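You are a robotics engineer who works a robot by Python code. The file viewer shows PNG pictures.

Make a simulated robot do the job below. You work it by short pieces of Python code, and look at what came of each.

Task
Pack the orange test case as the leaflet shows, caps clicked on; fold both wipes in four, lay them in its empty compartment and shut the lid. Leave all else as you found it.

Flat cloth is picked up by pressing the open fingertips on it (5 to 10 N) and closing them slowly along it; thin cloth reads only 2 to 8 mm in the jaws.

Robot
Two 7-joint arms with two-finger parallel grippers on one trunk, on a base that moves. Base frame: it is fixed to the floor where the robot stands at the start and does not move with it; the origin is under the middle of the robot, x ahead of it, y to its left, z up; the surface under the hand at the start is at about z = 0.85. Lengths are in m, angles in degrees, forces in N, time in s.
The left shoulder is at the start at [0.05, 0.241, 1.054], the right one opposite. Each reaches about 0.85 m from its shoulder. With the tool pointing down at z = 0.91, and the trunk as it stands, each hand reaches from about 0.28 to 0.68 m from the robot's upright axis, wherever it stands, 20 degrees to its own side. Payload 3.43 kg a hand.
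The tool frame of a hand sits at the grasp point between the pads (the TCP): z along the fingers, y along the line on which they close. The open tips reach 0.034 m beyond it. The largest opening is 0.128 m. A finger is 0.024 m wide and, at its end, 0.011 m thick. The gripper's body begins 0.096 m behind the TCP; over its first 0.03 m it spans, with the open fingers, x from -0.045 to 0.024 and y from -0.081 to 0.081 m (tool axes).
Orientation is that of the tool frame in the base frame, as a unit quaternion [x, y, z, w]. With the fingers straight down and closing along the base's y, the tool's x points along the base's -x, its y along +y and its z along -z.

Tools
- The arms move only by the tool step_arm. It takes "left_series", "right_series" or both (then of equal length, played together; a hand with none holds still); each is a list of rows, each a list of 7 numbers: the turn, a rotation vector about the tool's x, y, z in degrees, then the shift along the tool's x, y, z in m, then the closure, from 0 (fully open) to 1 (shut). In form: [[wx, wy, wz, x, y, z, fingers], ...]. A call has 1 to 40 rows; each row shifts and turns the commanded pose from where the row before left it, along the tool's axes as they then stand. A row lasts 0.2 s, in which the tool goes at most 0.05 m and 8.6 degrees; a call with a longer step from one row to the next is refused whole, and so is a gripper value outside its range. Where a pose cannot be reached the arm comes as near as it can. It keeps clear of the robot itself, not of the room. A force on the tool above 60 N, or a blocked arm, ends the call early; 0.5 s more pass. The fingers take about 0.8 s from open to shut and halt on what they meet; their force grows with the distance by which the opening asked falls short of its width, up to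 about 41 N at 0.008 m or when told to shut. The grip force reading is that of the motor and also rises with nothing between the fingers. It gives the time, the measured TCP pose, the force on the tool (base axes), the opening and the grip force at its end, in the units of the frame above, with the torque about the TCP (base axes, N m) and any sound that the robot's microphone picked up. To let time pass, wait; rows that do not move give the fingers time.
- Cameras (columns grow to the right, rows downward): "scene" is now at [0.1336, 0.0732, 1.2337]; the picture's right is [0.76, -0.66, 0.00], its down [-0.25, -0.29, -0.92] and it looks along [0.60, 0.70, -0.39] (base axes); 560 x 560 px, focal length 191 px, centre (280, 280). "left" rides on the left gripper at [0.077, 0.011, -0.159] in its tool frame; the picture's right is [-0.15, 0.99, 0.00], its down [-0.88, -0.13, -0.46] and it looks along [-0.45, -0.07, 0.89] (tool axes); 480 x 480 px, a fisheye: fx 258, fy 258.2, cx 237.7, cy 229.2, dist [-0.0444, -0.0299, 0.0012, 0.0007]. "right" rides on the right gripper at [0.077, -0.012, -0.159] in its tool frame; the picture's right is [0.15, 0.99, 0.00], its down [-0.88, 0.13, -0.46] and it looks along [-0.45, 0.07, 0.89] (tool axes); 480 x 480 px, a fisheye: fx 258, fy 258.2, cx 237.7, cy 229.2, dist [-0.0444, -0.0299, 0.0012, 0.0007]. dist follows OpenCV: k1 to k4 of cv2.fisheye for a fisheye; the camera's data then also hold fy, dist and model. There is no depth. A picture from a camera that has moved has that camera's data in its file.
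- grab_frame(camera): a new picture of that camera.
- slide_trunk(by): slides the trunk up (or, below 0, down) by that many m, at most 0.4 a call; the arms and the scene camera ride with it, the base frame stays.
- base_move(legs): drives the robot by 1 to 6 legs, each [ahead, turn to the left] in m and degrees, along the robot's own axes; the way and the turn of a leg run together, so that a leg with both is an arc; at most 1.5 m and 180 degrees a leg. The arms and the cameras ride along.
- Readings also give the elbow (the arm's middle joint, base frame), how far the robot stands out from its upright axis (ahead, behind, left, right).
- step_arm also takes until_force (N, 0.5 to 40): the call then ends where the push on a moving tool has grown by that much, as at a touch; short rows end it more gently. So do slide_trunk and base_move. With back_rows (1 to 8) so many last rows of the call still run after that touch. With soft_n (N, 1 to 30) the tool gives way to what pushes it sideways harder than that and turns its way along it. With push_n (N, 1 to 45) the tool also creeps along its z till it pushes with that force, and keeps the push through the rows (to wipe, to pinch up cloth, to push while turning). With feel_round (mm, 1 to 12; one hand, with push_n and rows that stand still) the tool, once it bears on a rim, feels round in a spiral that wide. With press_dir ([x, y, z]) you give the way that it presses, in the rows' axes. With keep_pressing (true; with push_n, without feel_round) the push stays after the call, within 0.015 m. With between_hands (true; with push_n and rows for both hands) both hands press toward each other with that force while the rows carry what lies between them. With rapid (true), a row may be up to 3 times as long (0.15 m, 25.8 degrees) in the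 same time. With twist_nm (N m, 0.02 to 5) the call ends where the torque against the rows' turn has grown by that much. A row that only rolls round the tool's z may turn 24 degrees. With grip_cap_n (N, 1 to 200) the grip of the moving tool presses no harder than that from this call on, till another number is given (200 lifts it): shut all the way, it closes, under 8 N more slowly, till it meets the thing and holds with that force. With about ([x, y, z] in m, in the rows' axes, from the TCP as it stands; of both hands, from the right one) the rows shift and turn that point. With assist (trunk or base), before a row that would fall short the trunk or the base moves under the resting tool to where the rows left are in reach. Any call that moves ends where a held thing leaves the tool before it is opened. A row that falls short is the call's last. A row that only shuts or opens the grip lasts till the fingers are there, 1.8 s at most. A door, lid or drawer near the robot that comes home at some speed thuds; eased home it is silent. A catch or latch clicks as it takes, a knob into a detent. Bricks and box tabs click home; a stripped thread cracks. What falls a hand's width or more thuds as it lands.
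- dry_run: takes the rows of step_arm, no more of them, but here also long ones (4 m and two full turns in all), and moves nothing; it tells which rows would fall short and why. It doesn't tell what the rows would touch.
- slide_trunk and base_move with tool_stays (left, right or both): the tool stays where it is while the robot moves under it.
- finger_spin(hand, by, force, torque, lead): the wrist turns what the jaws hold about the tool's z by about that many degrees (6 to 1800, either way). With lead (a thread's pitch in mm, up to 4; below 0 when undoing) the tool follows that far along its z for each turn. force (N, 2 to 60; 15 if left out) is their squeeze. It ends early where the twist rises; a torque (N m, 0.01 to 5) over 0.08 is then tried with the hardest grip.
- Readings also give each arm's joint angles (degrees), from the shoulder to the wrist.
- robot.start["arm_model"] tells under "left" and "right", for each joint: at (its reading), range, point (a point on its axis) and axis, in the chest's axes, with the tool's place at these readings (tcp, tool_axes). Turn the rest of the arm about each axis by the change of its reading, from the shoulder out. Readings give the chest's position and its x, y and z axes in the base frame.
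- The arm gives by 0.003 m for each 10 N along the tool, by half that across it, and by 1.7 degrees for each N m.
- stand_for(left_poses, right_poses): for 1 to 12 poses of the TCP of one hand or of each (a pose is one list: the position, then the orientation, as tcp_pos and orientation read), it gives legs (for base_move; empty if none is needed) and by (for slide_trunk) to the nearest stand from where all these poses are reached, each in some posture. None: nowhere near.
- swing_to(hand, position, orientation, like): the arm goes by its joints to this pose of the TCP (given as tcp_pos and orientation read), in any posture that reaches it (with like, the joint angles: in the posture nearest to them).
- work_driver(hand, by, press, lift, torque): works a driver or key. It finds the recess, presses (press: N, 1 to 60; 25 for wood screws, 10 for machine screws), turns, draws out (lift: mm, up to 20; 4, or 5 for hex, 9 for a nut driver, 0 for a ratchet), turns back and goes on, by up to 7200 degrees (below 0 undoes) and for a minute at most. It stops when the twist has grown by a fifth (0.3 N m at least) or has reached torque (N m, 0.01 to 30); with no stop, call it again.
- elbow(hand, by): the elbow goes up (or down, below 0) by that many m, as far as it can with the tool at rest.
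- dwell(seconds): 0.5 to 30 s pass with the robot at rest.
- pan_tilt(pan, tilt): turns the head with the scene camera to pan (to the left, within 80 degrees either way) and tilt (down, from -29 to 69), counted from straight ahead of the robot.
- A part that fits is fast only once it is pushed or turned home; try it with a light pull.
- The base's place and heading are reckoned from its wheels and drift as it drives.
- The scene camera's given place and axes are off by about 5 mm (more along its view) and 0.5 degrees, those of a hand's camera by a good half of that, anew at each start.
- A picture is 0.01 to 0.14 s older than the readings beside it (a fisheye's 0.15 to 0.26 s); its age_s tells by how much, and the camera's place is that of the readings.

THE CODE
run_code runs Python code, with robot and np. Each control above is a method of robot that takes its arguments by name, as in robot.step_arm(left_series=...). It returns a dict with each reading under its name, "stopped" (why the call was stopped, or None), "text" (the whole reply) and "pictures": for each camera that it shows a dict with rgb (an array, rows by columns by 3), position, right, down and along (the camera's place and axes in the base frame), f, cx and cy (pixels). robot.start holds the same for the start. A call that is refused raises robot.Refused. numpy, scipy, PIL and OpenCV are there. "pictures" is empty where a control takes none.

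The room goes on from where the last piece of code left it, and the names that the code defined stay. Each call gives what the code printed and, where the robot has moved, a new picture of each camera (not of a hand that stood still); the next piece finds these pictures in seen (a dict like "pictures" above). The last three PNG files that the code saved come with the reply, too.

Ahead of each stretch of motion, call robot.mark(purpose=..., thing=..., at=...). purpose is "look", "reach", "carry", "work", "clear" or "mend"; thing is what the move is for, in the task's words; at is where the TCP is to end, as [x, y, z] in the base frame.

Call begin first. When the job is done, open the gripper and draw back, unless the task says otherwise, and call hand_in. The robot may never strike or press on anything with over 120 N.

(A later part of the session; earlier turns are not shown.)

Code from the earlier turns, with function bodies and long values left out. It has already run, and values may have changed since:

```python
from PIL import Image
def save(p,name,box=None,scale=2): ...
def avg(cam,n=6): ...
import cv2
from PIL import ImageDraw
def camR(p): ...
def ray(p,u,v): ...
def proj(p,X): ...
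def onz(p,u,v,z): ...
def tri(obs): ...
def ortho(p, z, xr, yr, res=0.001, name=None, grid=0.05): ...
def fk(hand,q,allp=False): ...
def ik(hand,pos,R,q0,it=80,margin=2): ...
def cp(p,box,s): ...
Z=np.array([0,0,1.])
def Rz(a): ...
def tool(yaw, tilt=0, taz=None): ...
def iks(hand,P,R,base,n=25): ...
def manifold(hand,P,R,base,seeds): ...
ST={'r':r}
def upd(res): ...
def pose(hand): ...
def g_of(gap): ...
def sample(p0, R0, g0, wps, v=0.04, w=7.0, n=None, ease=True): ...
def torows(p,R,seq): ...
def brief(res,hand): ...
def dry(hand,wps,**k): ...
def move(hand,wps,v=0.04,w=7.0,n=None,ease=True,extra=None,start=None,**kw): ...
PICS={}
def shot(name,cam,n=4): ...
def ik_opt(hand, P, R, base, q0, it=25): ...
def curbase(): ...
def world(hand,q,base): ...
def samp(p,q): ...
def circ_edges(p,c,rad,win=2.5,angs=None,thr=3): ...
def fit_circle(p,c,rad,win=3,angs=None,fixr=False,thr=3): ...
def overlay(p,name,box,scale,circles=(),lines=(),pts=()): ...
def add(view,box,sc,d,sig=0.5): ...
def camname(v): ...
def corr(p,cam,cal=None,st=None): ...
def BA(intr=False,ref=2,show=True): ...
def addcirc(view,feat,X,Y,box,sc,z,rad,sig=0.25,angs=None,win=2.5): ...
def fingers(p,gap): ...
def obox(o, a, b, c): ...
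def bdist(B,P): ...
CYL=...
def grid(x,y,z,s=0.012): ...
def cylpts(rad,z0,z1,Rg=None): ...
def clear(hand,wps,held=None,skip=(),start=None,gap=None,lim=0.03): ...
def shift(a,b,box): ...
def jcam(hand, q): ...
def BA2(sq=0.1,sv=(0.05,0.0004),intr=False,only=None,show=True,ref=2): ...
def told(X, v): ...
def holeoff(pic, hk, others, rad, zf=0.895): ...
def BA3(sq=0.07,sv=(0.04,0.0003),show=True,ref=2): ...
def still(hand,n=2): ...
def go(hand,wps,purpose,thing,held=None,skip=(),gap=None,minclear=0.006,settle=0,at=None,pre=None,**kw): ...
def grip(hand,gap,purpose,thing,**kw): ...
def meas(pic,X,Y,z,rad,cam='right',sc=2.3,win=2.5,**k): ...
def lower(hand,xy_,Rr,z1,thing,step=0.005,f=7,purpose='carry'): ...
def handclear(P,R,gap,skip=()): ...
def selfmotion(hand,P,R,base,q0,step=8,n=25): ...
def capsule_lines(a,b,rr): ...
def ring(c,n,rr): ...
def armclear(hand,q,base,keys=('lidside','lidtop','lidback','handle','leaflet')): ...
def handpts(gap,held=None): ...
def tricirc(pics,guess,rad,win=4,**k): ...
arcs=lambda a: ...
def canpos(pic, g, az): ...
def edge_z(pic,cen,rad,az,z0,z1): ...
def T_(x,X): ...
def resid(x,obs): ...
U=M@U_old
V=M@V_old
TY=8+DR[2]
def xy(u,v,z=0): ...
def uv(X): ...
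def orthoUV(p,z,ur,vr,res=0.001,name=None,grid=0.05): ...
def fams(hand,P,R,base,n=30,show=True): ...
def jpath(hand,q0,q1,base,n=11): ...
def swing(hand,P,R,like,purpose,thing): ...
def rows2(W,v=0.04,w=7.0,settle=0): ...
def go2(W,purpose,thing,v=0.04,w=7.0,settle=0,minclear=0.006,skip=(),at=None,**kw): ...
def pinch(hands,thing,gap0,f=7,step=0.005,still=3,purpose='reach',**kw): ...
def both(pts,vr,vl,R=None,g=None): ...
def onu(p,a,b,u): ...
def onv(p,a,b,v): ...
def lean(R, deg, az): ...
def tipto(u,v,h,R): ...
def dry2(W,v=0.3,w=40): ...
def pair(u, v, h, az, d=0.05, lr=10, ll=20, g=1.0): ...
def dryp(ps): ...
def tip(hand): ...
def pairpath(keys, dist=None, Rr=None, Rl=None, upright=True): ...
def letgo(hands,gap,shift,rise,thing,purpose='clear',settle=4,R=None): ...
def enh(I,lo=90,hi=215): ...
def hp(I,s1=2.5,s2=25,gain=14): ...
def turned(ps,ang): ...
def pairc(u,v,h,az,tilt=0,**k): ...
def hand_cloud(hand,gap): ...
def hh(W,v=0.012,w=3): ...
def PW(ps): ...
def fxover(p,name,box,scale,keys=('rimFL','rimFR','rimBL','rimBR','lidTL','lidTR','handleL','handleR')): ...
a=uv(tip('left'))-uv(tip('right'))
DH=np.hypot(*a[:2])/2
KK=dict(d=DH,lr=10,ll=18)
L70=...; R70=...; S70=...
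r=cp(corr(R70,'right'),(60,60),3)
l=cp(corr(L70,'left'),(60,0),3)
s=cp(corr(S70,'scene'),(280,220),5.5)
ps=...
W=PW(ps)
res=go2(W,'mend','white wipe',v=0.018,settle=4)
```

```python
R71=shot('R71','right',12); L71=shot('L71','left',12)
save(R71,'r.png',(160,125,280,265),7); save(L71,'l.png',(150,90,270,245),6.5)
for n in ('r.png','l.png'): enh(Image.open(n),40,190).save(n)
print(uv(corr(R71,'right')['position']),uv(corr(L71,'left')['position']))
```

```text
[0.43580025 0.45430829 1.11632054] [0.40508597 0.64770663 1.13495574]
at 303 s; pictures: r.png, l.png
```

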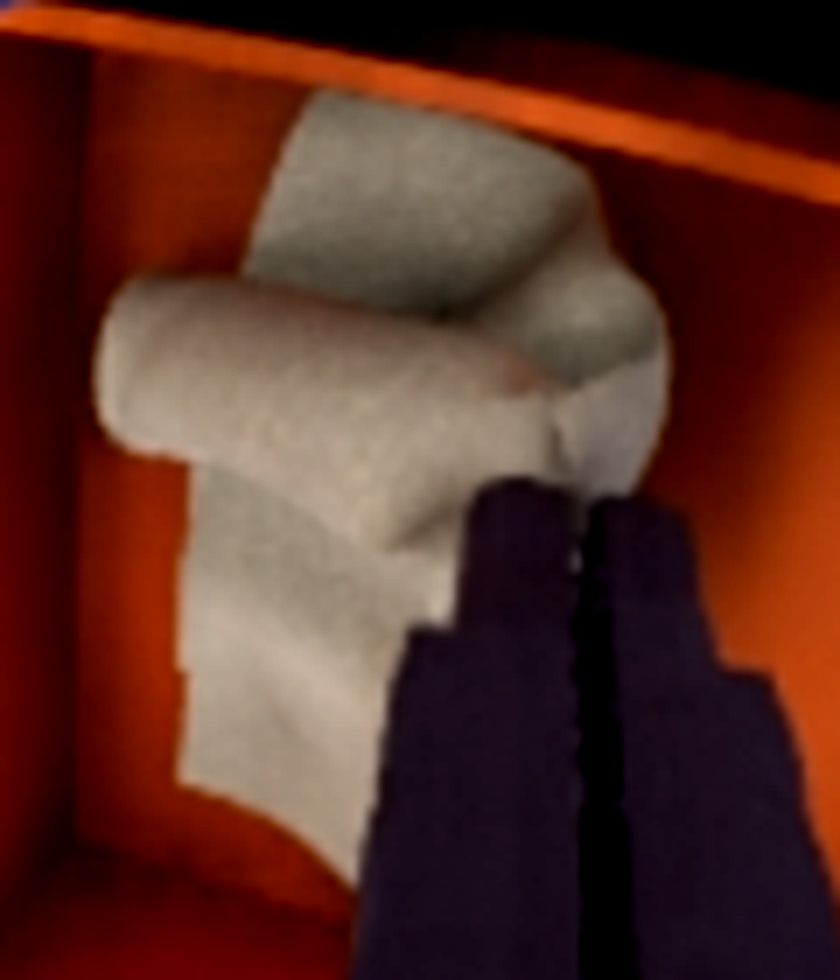

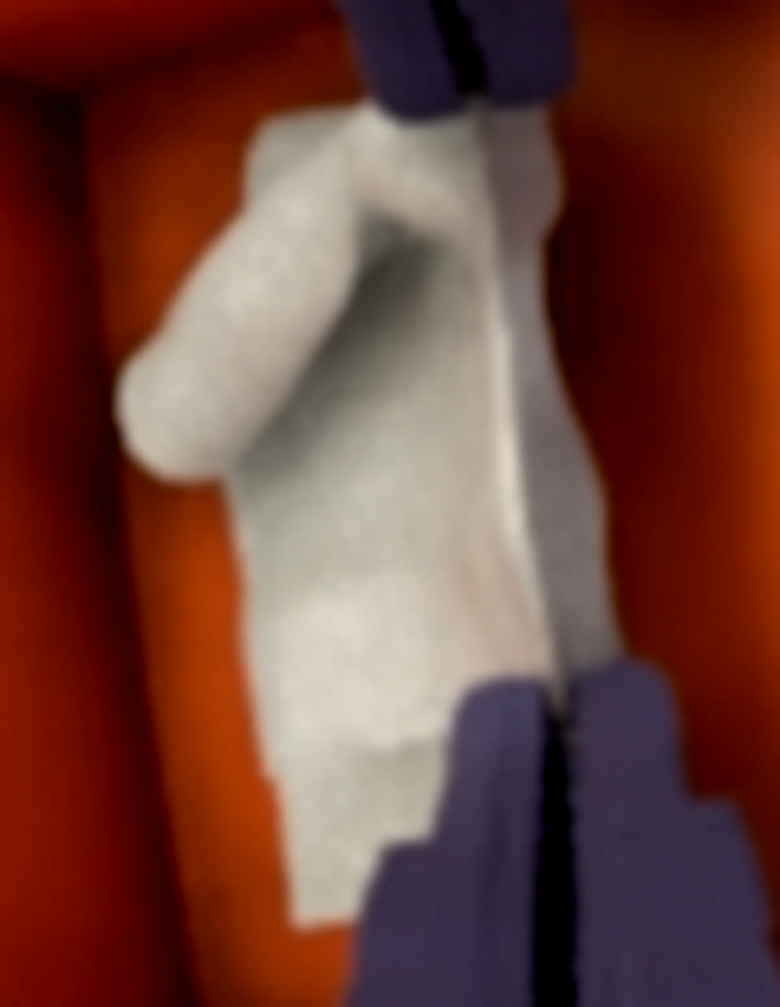

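```python
ps=[pairc(0.44,0.613,0.068,89,10,**KK),pairc(0.418,0.613,0.038,89,4,**KK),pairc(0.408,0.613,0.017,89,0,**KK)]
W=PW(ps)
res=go2(W,'carry','white wipe',v=0.018,settle=3)
if res is not None:
    R72=shot('R72','right',4); L72=shot('L72','left',4)
    orthoUV(corr(L72,'left'),0.86,(0.35,0.60),(0.49,0.74),0.0003,'o.png')
    orthoUV(corr(R72,'right'),0.86,(0.35,0.60),(0.49,0.74),0.0003,'o2.png')
```

```text
clear: {'wallF': (0.022, 'finger', [0.407, 0.56, 0.9])}
clear: {'wallF': (0.022, 'finger', [0.409, 0.671, 0.899]), 'wallL': (0.028, 'finger', [0.409, 0.671, 0.899])}
right t 305.5 pos [0.3374, 0.6254, 0.9008] uv [0.4072 0.56   0.9008] F [1.9, -0.1, 2.2] T [-0.02, 0.46, 0.2] gap 0.0018 gf 41.2 
   q [99.3, 72.4, -118.7, 116.3, 92.0, -65.3, -58.0] el [0.126, 0.402, 1.233] chest [-0.0348, 0.9336, 1.2246] stopped None
   >> left joints allow a turn about the tool's z of: [180.0, -160.0]
   >> right joints allow a turn about the tool's z of: [230.0, -110.0]
   err mm [0.1 0.2 0.3]
left t 305.5 pos [0.3202, 0.7346, 0.9006] uv [0.4094 0.6706 0.9006] F [1.0, 1.7, 1.8] T [-0.33, 0.0, -0.13] gap 0.0022 gf 40.8 
   q [85.6, -10.4, -104.1, 84.0, -98.4, 58.7, 16.5] el [0.315, 1.099, 1.197] chest [-0.0348, 0.9336, 1.2246] stopped None
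   >> left joints allow a turn about the tool's z of: [180.0, -160.0]
   >> right joints allow a turn about the tool's z of: [230.0, -110.0]
   err mm [ 0.4 -0.2  1.3]
at 306 s; pictures: scene, right, left, o.png, o2.png
```

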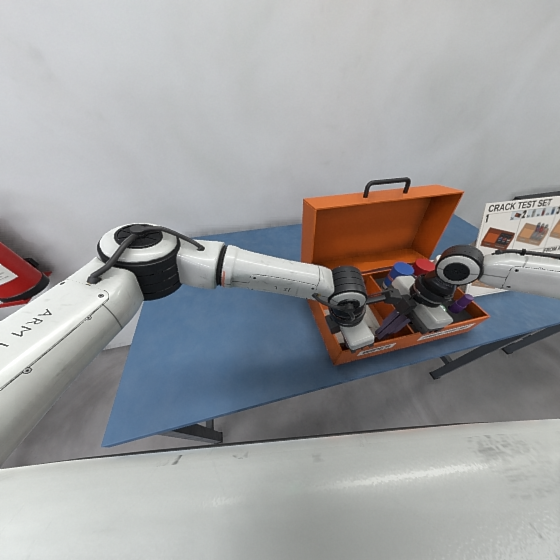

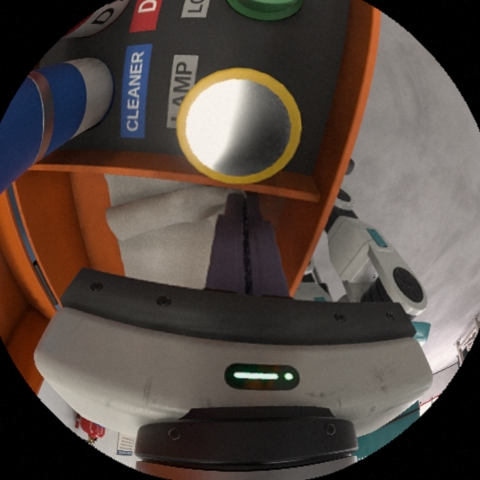

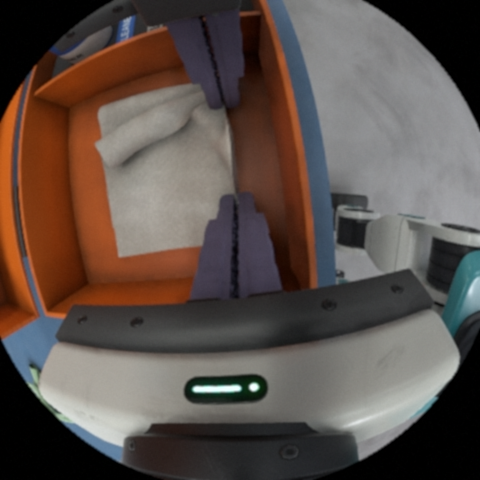

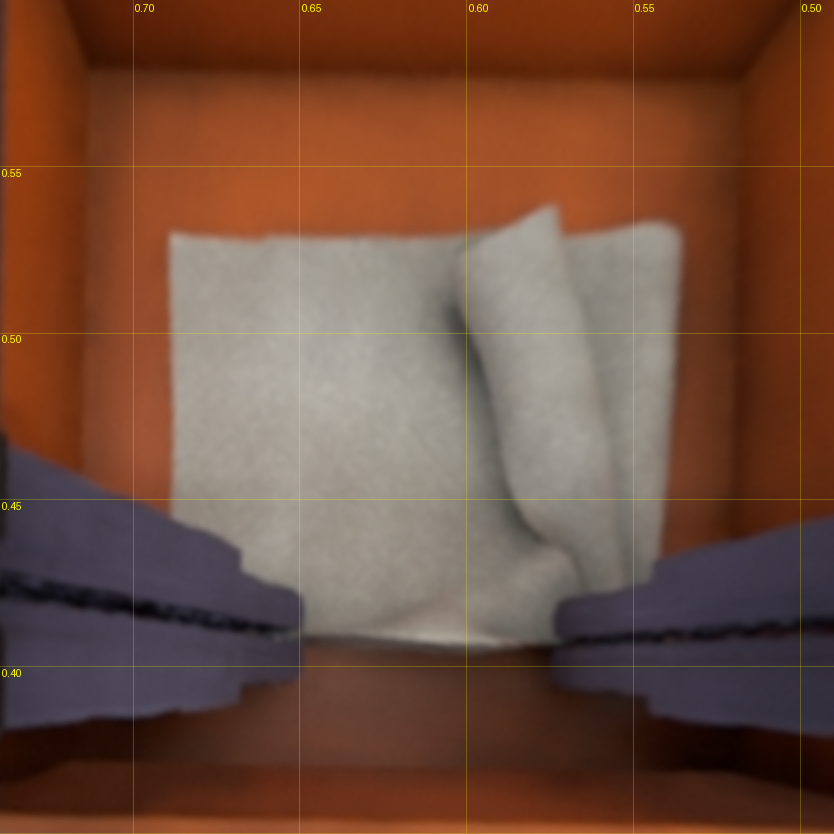

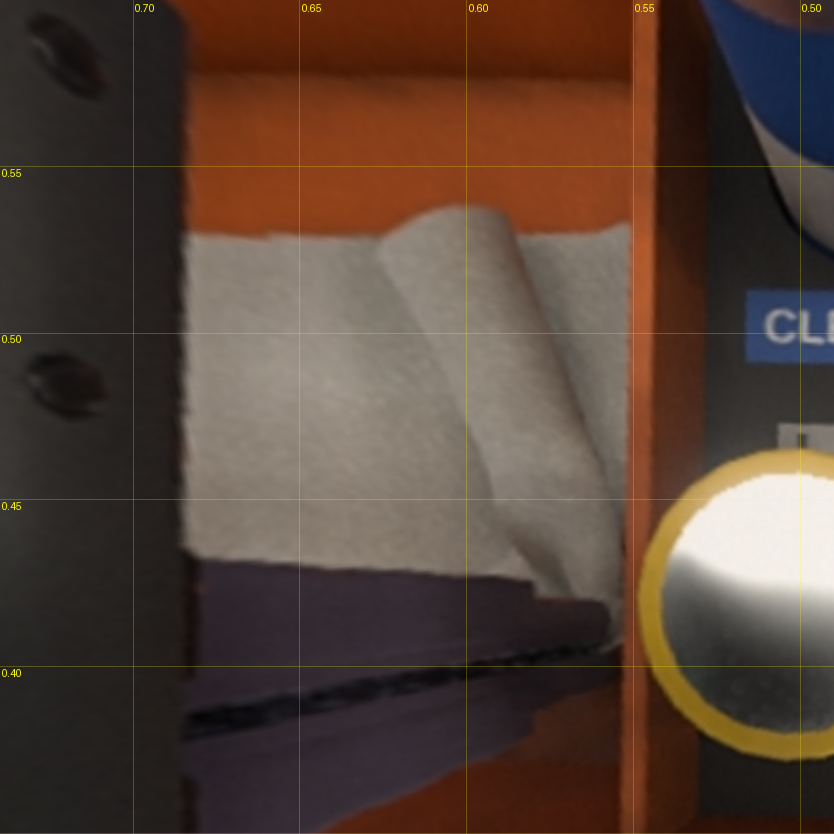

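```python
res=letgo(('left','right'),0.022,U*0.0,{'right':Z*0.085+U*0.02,'left':Z*0.11+V*0.035+U*0.02},'white wipe')
R73=shot('R73','right',8); L73=shot('L73','left',8)
orthoUV(corr(L73,'left'),0.86,(0.35,0.60),(0.49,0.74),0.0003,'o.png')
orthoUV(corr(R73,'right'),0.86,(0.35,0.60),(0.49,0.74),0.0003,'o2.png')
```

```text
left t 309.3 pos [0.3336, 0.7715, 1.0098] uv [0.429  0.7045 1.0098] F [2.0, -0.7, -1.5] T [0.1, 0.38, -0.38] gap 0.0223 gf 0.1 
   q [97.4, -2.3, -95.3, 92.3, -87.3, 66.8, 14.2] el [0.322, 1.142, 1.263] chest [-0.0345, 0.9333, 1.2249] stopped None
   >> left joints allow a turn about the tool's z of: [180.0, -160.0]
   >> right joints allow a turn about the tool's z of: [230.0, -110.0]
right t 309.3 pos [0.357, 0.628, 0.985] uv [0.4269 0.5592 0.985 ] F [1.3, 0.1, -0.7] T [-0.18, 0.3, 0.01] gap 0.0223 gf 0.1 
   q [108.8, 71.6, -113.2, 115.0, 101.2, -77.3, -58.6] el [0.127, 0.404, 1.255] chest [-0.0345, 0.9333, 1.2249] stopped None
   >> left joints allow a turn about the tool's z of: [180.0, -160.0]
   >> right joints allow a turn about the tool's z of: [230.0, -110.0]
at 309 s; pictures: scene, right, left, o.png, o2.png
```

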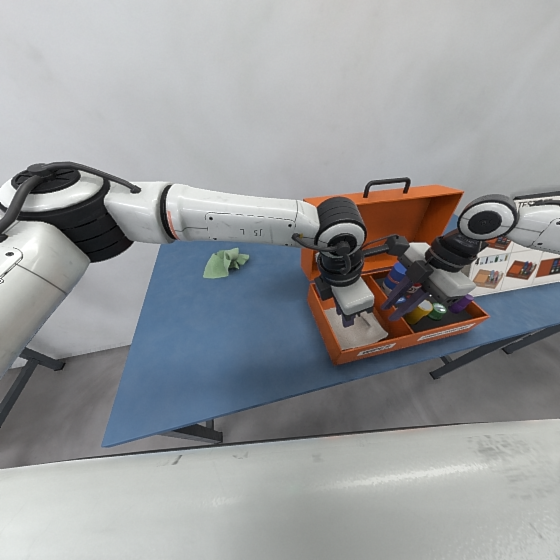

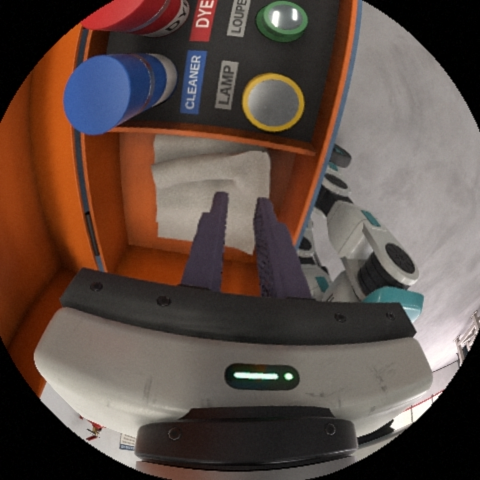

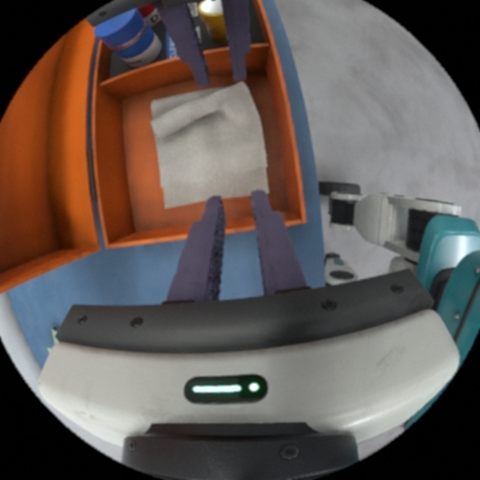

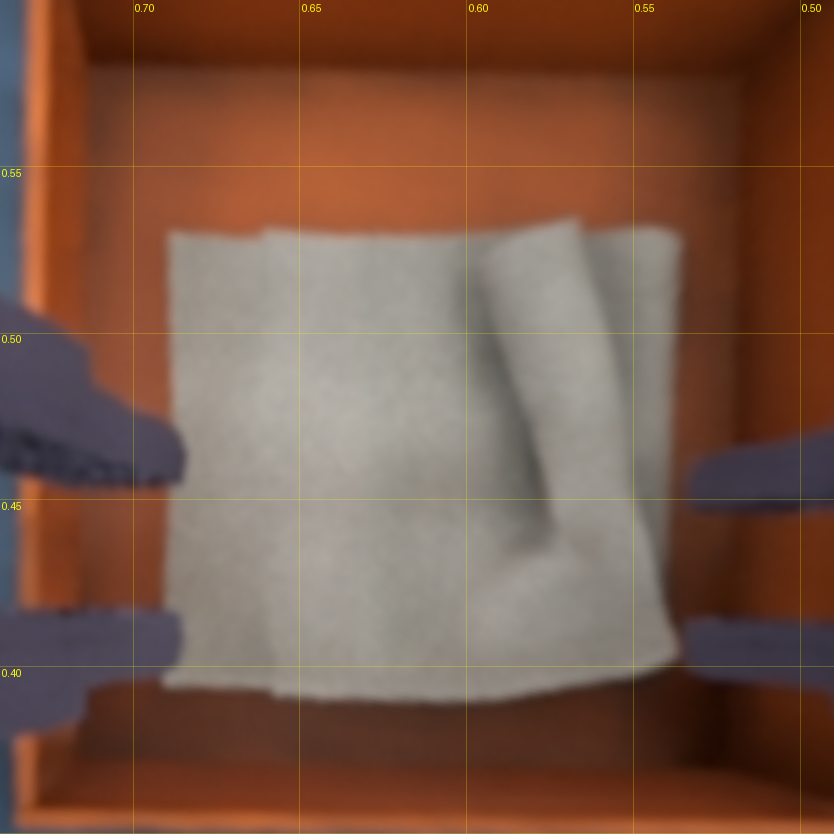

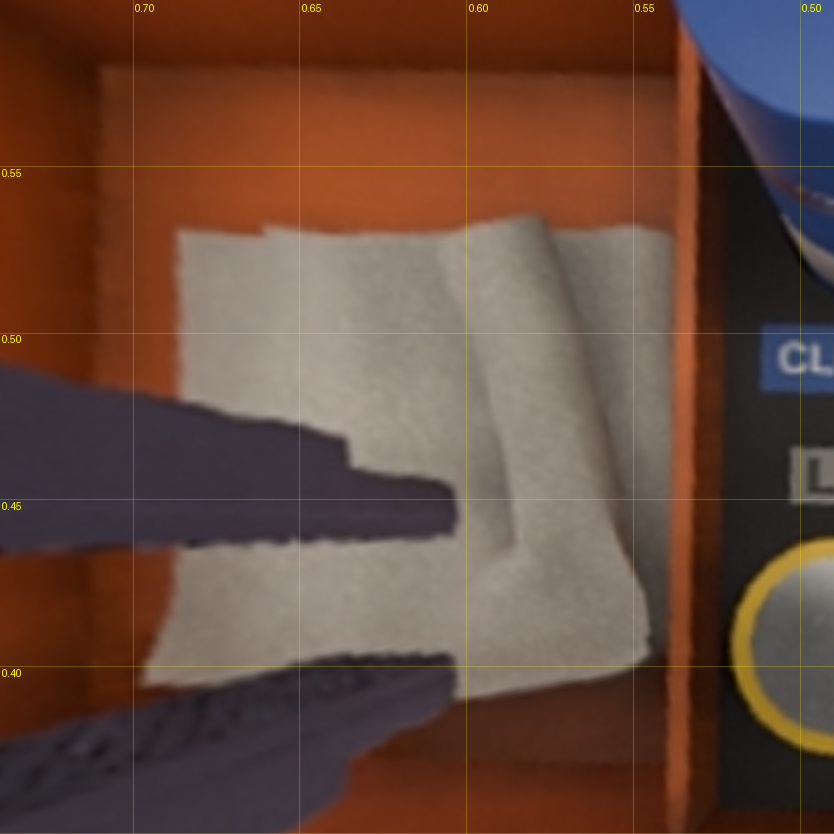

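```python
Rr=lean(tool(TY+89),5,TY+89); g=g_of(0.03)
RG=tool(TY-5,20); gl=g_of(0.04)
pl,Rl=pose('left'); pr,Rr0=pose('right')
W={'left':[(xy(0.46,0.85,1.04),lean(tool(TY+65),10,TY+120),gl),(xy(0.58,0.98,1.03),tool(TY+30,12,TY-5),gl),(xy(0.68,1.04,1.0),tool(TY+5,18,TY-5),gl),(xy(0.71,1.05,0.99),RG,gl)],
   'right':[(tipto(0.45,0.575,0.10,Rr0),Rr0,g),(tipto(0.485,0.615,0.085,Rr),Rr,g),(tipto(0.495,0.625,0.05,Rr),Rr,g),(tipto(0.495,0.625,0.018,Rr),Rr,g)]}
print(hh(W))
if hh(W)[0]>0.015:
    res=go2(W,'mend','white wipe',v=0.04,settle=3)
    R74=shot('R74','right',4); L74=shot('L74','left',10)
    save(R74,'r.png',(80,60,380,300),3.3); save(L74,'l.png',(100,120,400,320),3.5)
```

```text
(np.float64(0.068), 0, 42)
clear: {}
clear: {}
left t 313.2 pos [0.5495, 1.162, 0.9877] uv [0.7101 1.0511 0.9877] F [0.9, 0.2, -2.0] T [-0.17, 0.03, -0.05] gap 0.0382 gf 0.0 
   q [98.2, 41.4, -104.3, 91.1, -100.5, 69.7, -122.2] el [0.259, 1.365, 1.254] chest [-0.0346, 0.9333, 1.2243] stopped None
   >> left joints allow a turn about the tool's z of: [50.0, -300.0]
   >> right joints allow a turn about the tool's z of: [210.0, -130.0]
   err mm [-0.1  1.1 -2.3]
right t 313.2 pos [0.4124, 0.7079, 0.9022] uv [0.4955 0.6281 0.9022] F [0.4, -0.4, 1.3] T [-0.08, 0.34, 0.03] gap 0.0302 gf 0.0 
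   q [98.6, 42.7, -117.3, 104.7, 87.7, -71.2, -37.7] el [0.254, 0.495, 1.251] chest [-0.0346, 0.9333, 1.2243] stopped None
   >> left joints allow a turn about the tool's z of: [50.0, -300.0]
   >> right joints allow a turn about the tool's z of: [210.0, -130.0]
   err mm [0.4 0.2 0.3]
at 313 s; pictures: scene, right, left, r.png, l.png
```

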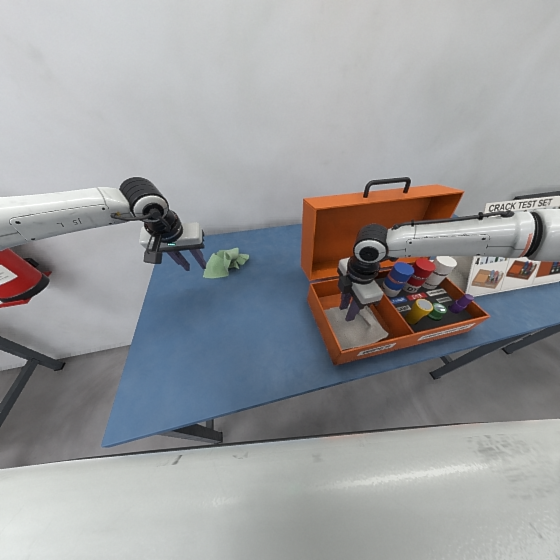

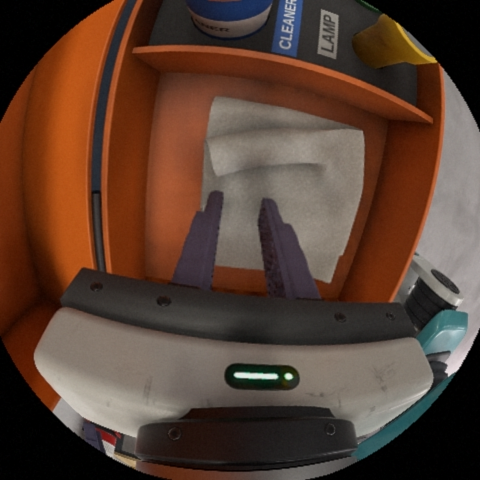

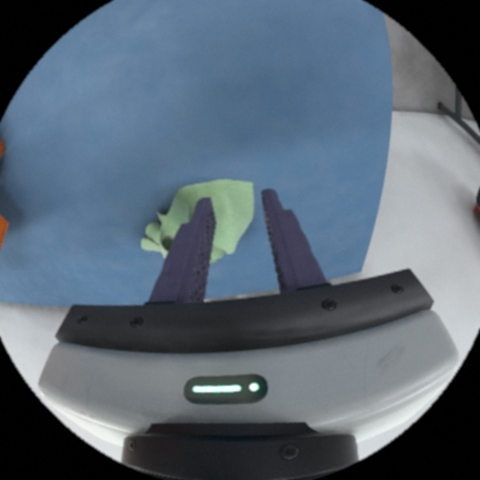

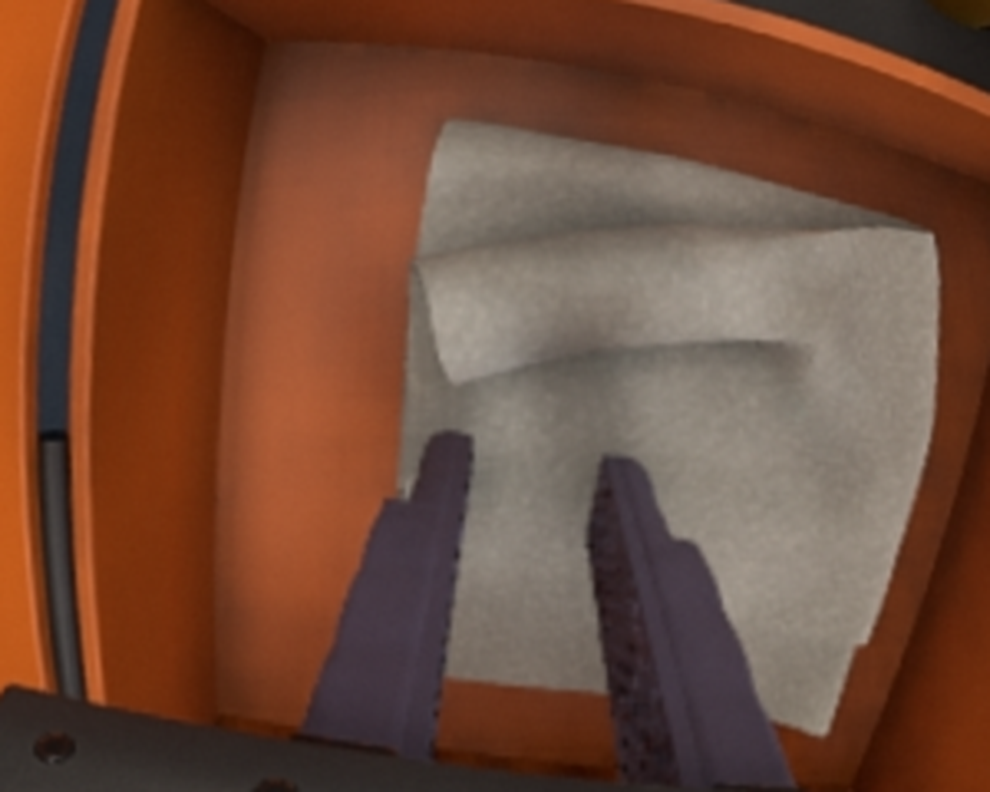

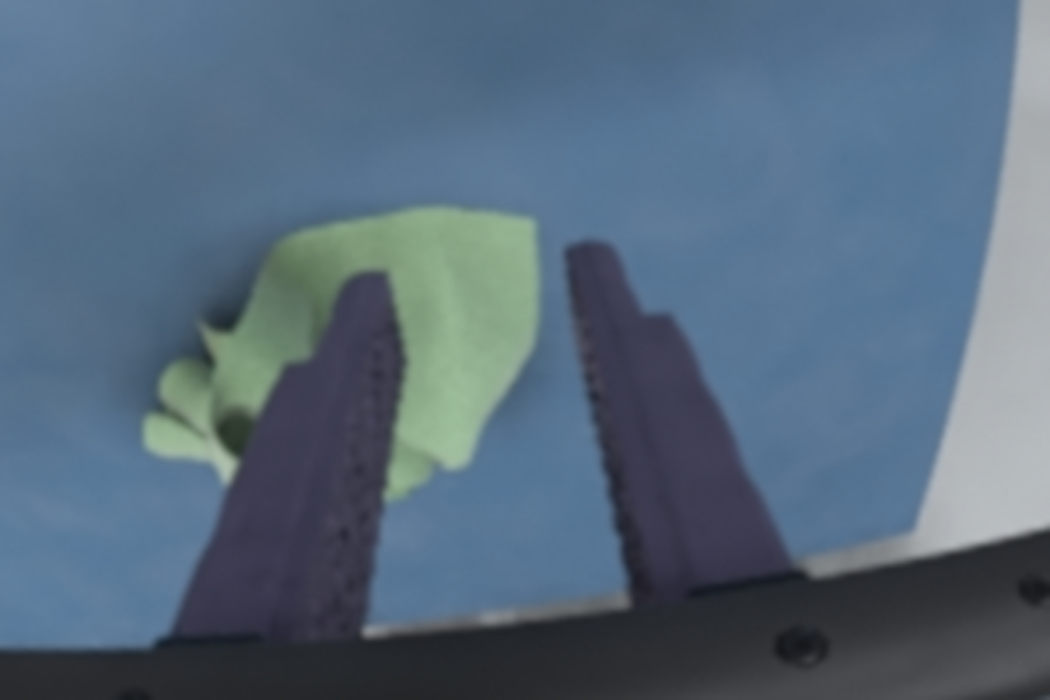

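```python
res=go('right',[(tipto(0.495,0.60,0.016,Rr),Rr,g),(tipto(0.494,0.57,0.018,Rr),Rr,g),(tipto(0.492,0.547,0.020,Rr),Rr,g),(tipto(0.49,0.545,0.035,Rr),Rr,g),(tipto(0.475,0.58,0.10,Rr),Rr,g)],'mend','white wipe',v=0.012,settle=4)
R75=shot('R75','right',8); S75=shot('S75','scene',8)
orthoUV(corr(R75,'right'),0.86,(0.35,0.60),(0.49,0.74),0.0003,'o2.png'); save(S75,'s.png',(300,260,420,370),8)
```

```text
clear: {'div': (0.022, 'finger', [0.49, 0.548, 0.921])}
right t 317.3 pos [0.4, 0.6597, 0.9842] uv [0.4748 0.5828 0.9842] F [2.8, -1.9, -3.5] T [0.22, 0.59, -0.02] gap 0.0302 gf 0.2 
   q [109.8, 53.0, -115.7, 110.3, 94.2, -80.6, -44.6] el [0.208, 0.456, 1.284] chest [-0.0346, 0.9333, 1.2243] stopped None
   >> right joints allow a turn about the tool's z of: [220.0, -120.0]
   err mm [-0.2 -0.2  0.3] deg [-0.12 -0.02 -0.  ]
at 317 s; pictures: scene, right, o2.png, s.png
```

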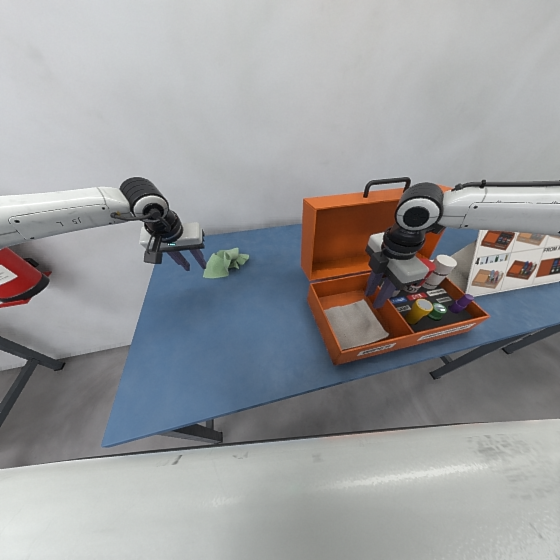

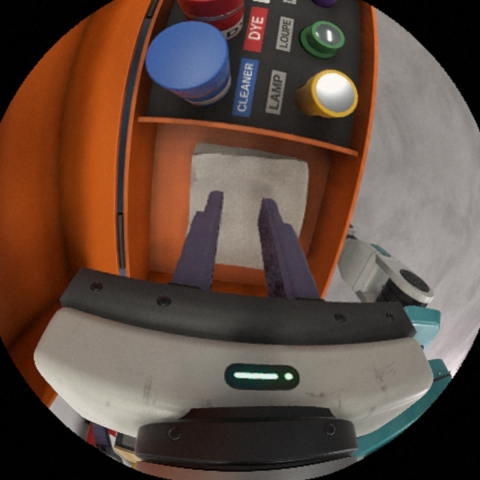

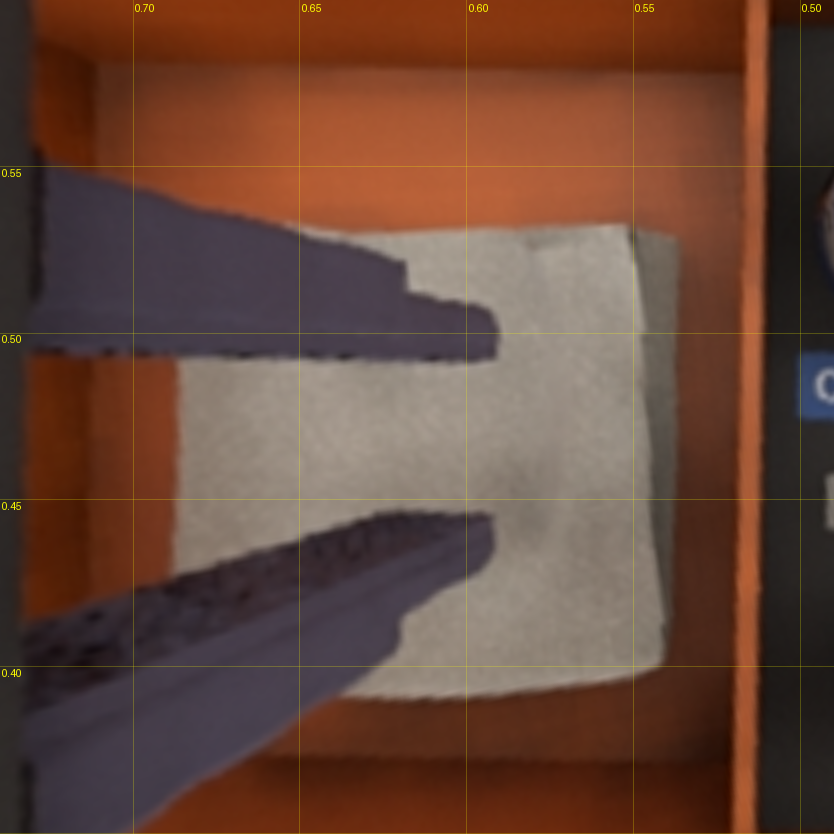

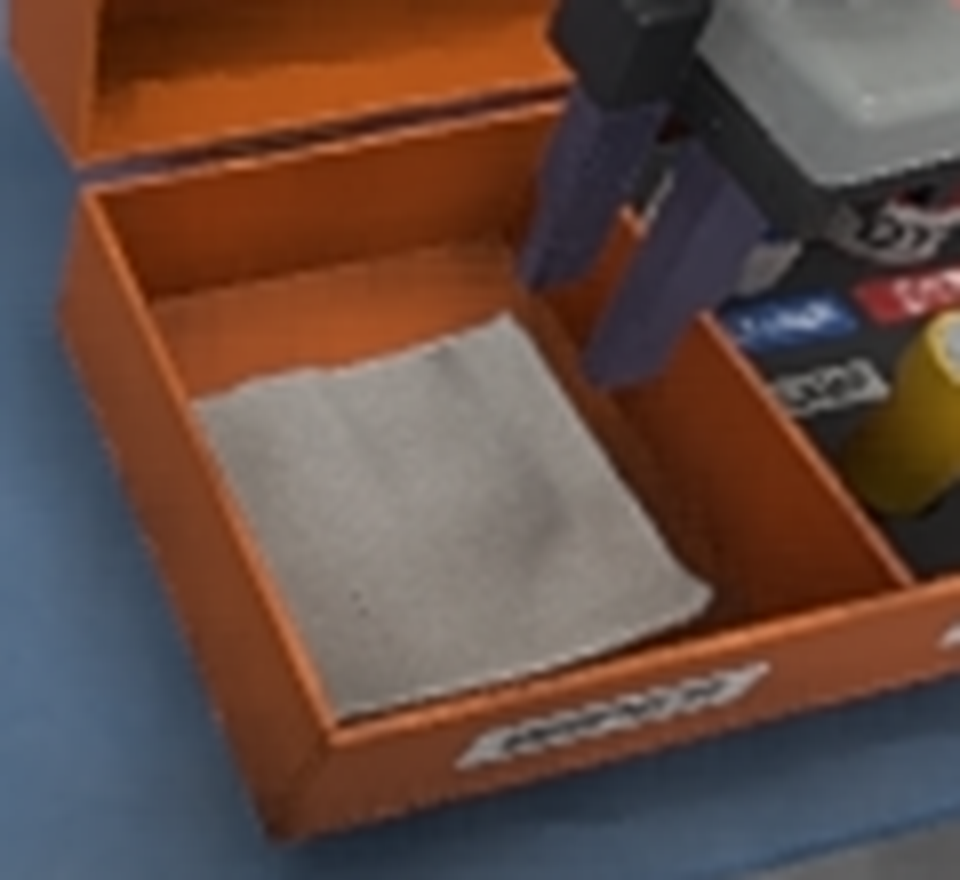

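```python
def tile(items,name,cols=3):
    w=max(i.width for i in items); h=max(i.height for i in items); rws=(len(items)+cols-1)//cols
    T=Image.new('RGB',(w*cols,h*rws))
    for k,i in enumerate(items): T.paste(i,((k%cols)*w,(k//cols)*h))
    T.save(name)
def lookat(p,X,size=0.22,n=480,label=''):
    # a virtual pinhole view toward X from the picture's own place, up = world up
    o=np.asarray(p['position']); a=X-o; D=np.linalg.norm(a); a/=D; r=np.cross(a,Z); r/=np.linalg.norm(r); d=np.cross(a,r)
    t=np.linspace(-size/2,size/2,n); A,B=np.meshgrid(t,t); W=X+A[...,None]*r+B[...,None]*d
    q=proj(p,W).astype(np.float32); I=Image.fromarray(cv2.remap(p['rgb'],q[...,0],q[...,1],cv2.INTER_CUBIC))
    ImageDraw.Draw(I).text((3,3),label+' '+str(uv(o).round(2)),fill=(255,255,0)); return I
XG=xy(0.82,0.97,0.875)
tile([lookat(corr(PICS[n],c),XG,0.22,500,n) for n,c in (('S54','scene'),('L58','left'),('L63','left'),('R58','right'))],'g1.png',2)
tile([lookat(corr(PICS[n],c),XG,0.22,500,n) for n,c in (('R69','right'),('L69','left'),('L54','left'),('R68','right'))],'g2.png',2)
```

```text
at 317 s; pictures: g1.png, g2.png
```

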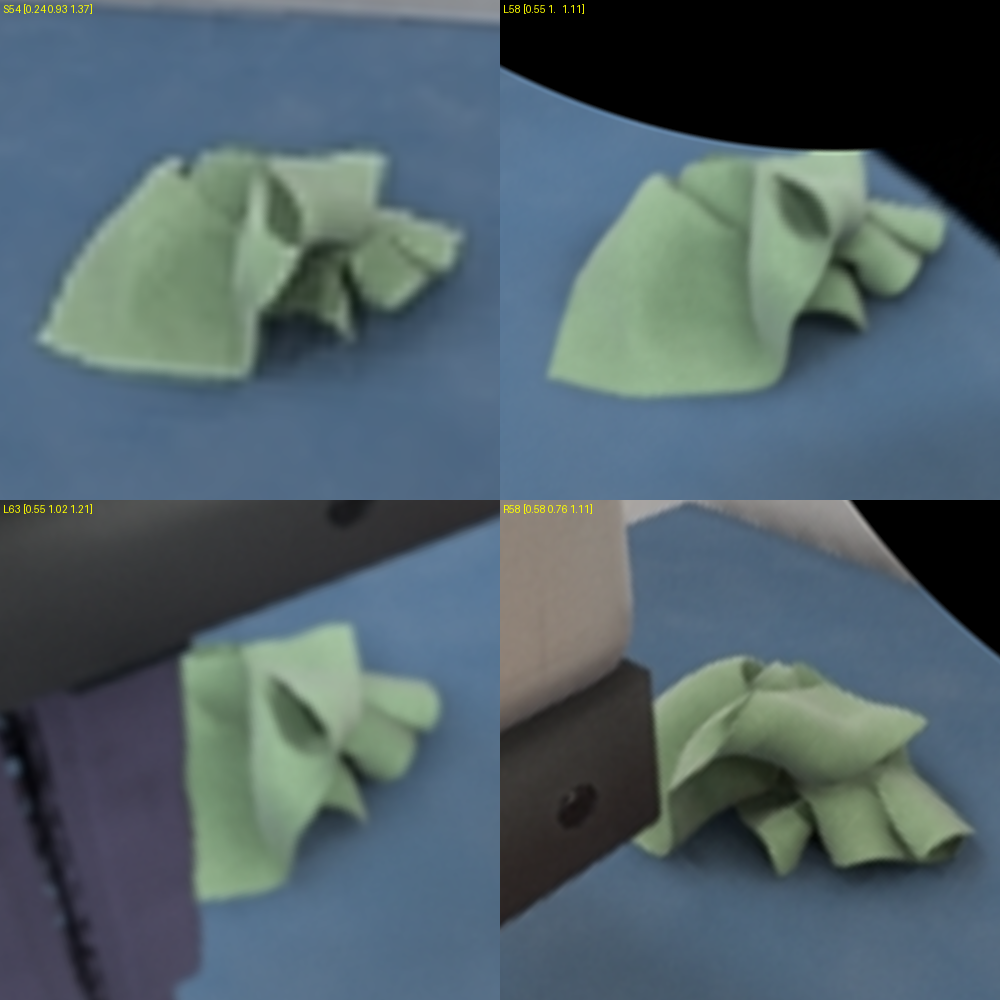

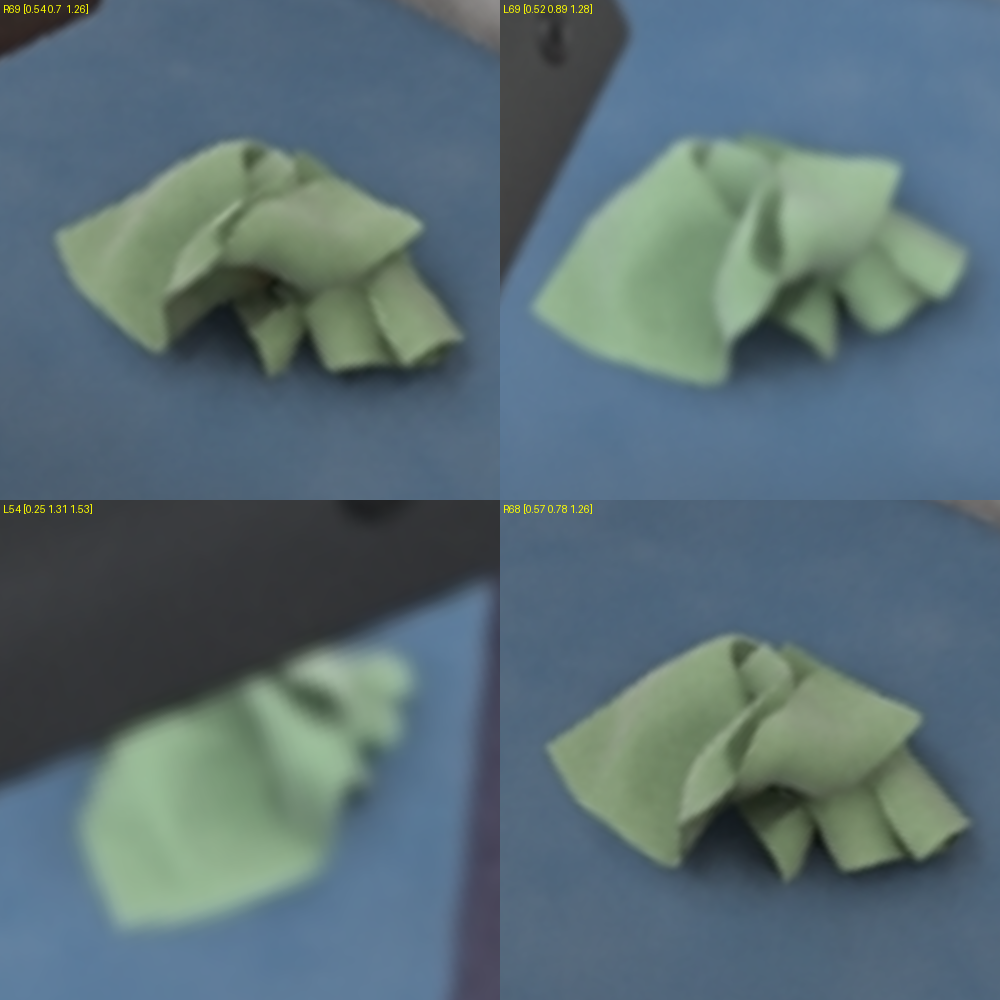

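```python
def lk(p,X,size,n):
    o=np.asarray(p['position']); a=X-o; a=a/np.linalg.norm(a); r=np.cross(a,Z); r/=np.linalg.norm(r); d=np.cross(a,r)
    return lambda x,y:(p,*proj(p,X+(x/(n-1)-0.5)*size*r+(y/(n-1)-0.5)*size*d))
v={n:lk(corr(PICS[n],c),XG,0.22,500) for n,c in (('S54','scene'),('L58','left'),('L63','left'),('R58','right'),('R69','right'),('L69','left'),('R68','right'))}
l74=cp(corr(L74,'left'),(100,120),3.5)
for k,o in {'A':[v['S54'](38,340),v['L58'](48,377),v['R69'](55,237),v['L69'](31,307),v['R68'](46,247),l74(538,219)],
            'C':[v['S54'](386,155),v['L63'](353,125),v['R58'](427,221),v['R69'](424,226),v['L69'](401,163),v['R68'](423,216)],
            'D':[v['S54'](349,340),v['L58'](366,332),v['L63'](366,324),v['R58'](283,376),v['R69'](273,377),v['L69'](333,360),v['R68'](289,382)]}.items():
    X,e=tri(o); print(k,uv(X).round(4),e)
orthoUV(corr(L74,'left'),0.853,(0.72,0.95),(0.86,1.11),0.0003,'o.png',grid=0.025)
base=curbase()
for tl in (10,15,20,25):
    Rt=tool(TY-10,tl); r=ik_opt('left',tipto(0.797,1.025,0.002,Rt),Rt,base,ST['r']['left_joint angles']); print(tl,None if r is None else (round(r[0]),r[1].round(0)))
```

```text
A [0.7807 1.0605 0.8497] [[-0.2, 0.4], [-0.3, 1.2], [-0.1, 0.0], [0.2, -0.5], [-0.4, 0.2], [-1.1, 0.2]]
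C [0.8679 0.9121 0.8942] [[-0.2, -0.1], [0.4, 0.1], [-0.5, 1.0], [0.0, -0.3], [0.6, -0.9], [-0.2, -0.2]]
D [0.7872 0.9239 0.8525] [[0.2, 0.3], [-0.8, 0.8], [-0.2, 0.6], [0.3, 0.8], [0.3, -0.5], [0.2, -0.0], [-0.2, 0.0]]
10 (16, array([  82.,   17.,  -98.,   40.,  -91.,   69., -156.]))
15 (24, array([  83.,   23.,  -99.,   52.,  -96.,   63., -148.]))
20 (32, array([  83.,   27., -101.,   61., -102.,   59., -140.]))
25 (39, array([  82.,   31., -100.,   69., -110.,   55., -133.]))
at 317 s; pictures: o.png
```

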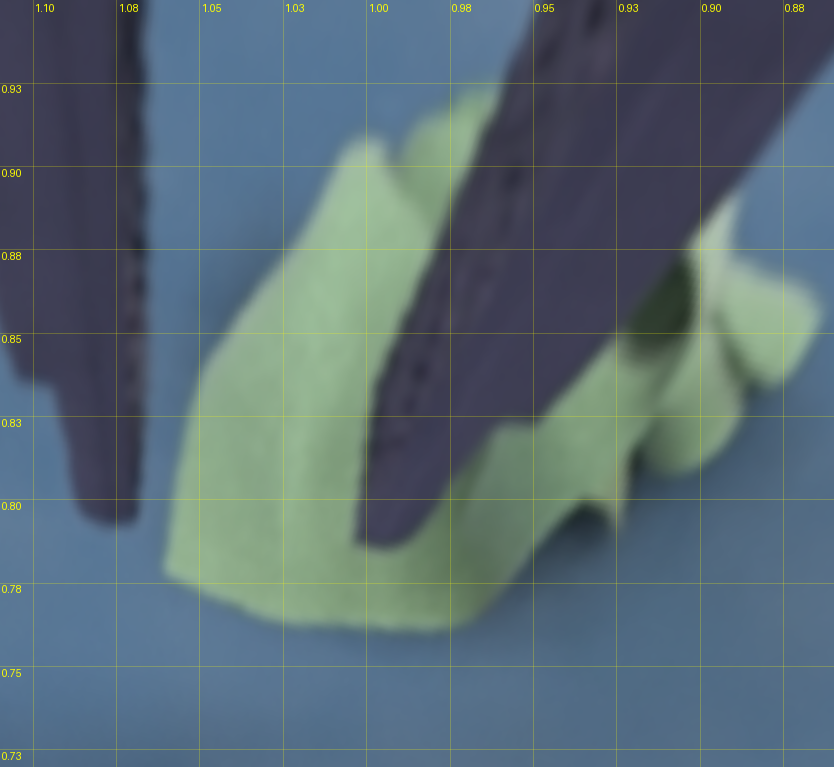

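```python
RA=tool(TY-13,13); g=g_of(0.034)
res=go('left',[(tipto(0.783,1.032,0.045,RA),RA,g),(tipto(0.791,1.029,0.010,RA),RA,g)],'reach','green wipe',v=0.03)
pinch(('left',),'green wipe',0.034,f=6,step=0.008,still=4)
L76=shot('L76','left',6); S76=shot('S76','scene',6)
save(L76,'l.png',(110,130,340,310),4.3); save(S76,'s.png',(150,215,270,305),8)
```

```text
clear: {}
left t 319.0 pos [0.6254, 1.1544, 0.8928] uv [0.7835 1.0303 0.8928] F [1.3, -0.2, 0.1] T [-0.01, 0.27, -0.11] gap 0.0353 gf 0.1 
   q [85.1, 23.1, -102.7, 51.7, -90.7, 64.1, -152.2] el [0.307, 1.278, 1.195] chest [-0.0346, 0.9333, 1.2243] stopped None
   >> left joints allow a turn about the tool's z of: [20.0, -320.0]
   err mm [-0.  -0.4 -0.3] deg [-0.03  0.02  0.13]
left t 326.5 pos [0.6281, 1.1541, 0.888] uv [0.7861 1.0296 0.888 ] F [-0.8, -1.0, 6.6] T [0.05, -0.02, 0.04] gap 0.0022 gf 13.4 
   q [84.4, 22.4, -102.5, 50.3, -90.9, 63.4, -152.8] el [0.307, 1.275, 1.191] chest [-0.0352, 0.9331, 1.2243] stopped None
   >> left joints allow a turn about the tool's z of: [20.0, -320.0]
at 327 s; pictures: scene, left, l.png, s.png
```

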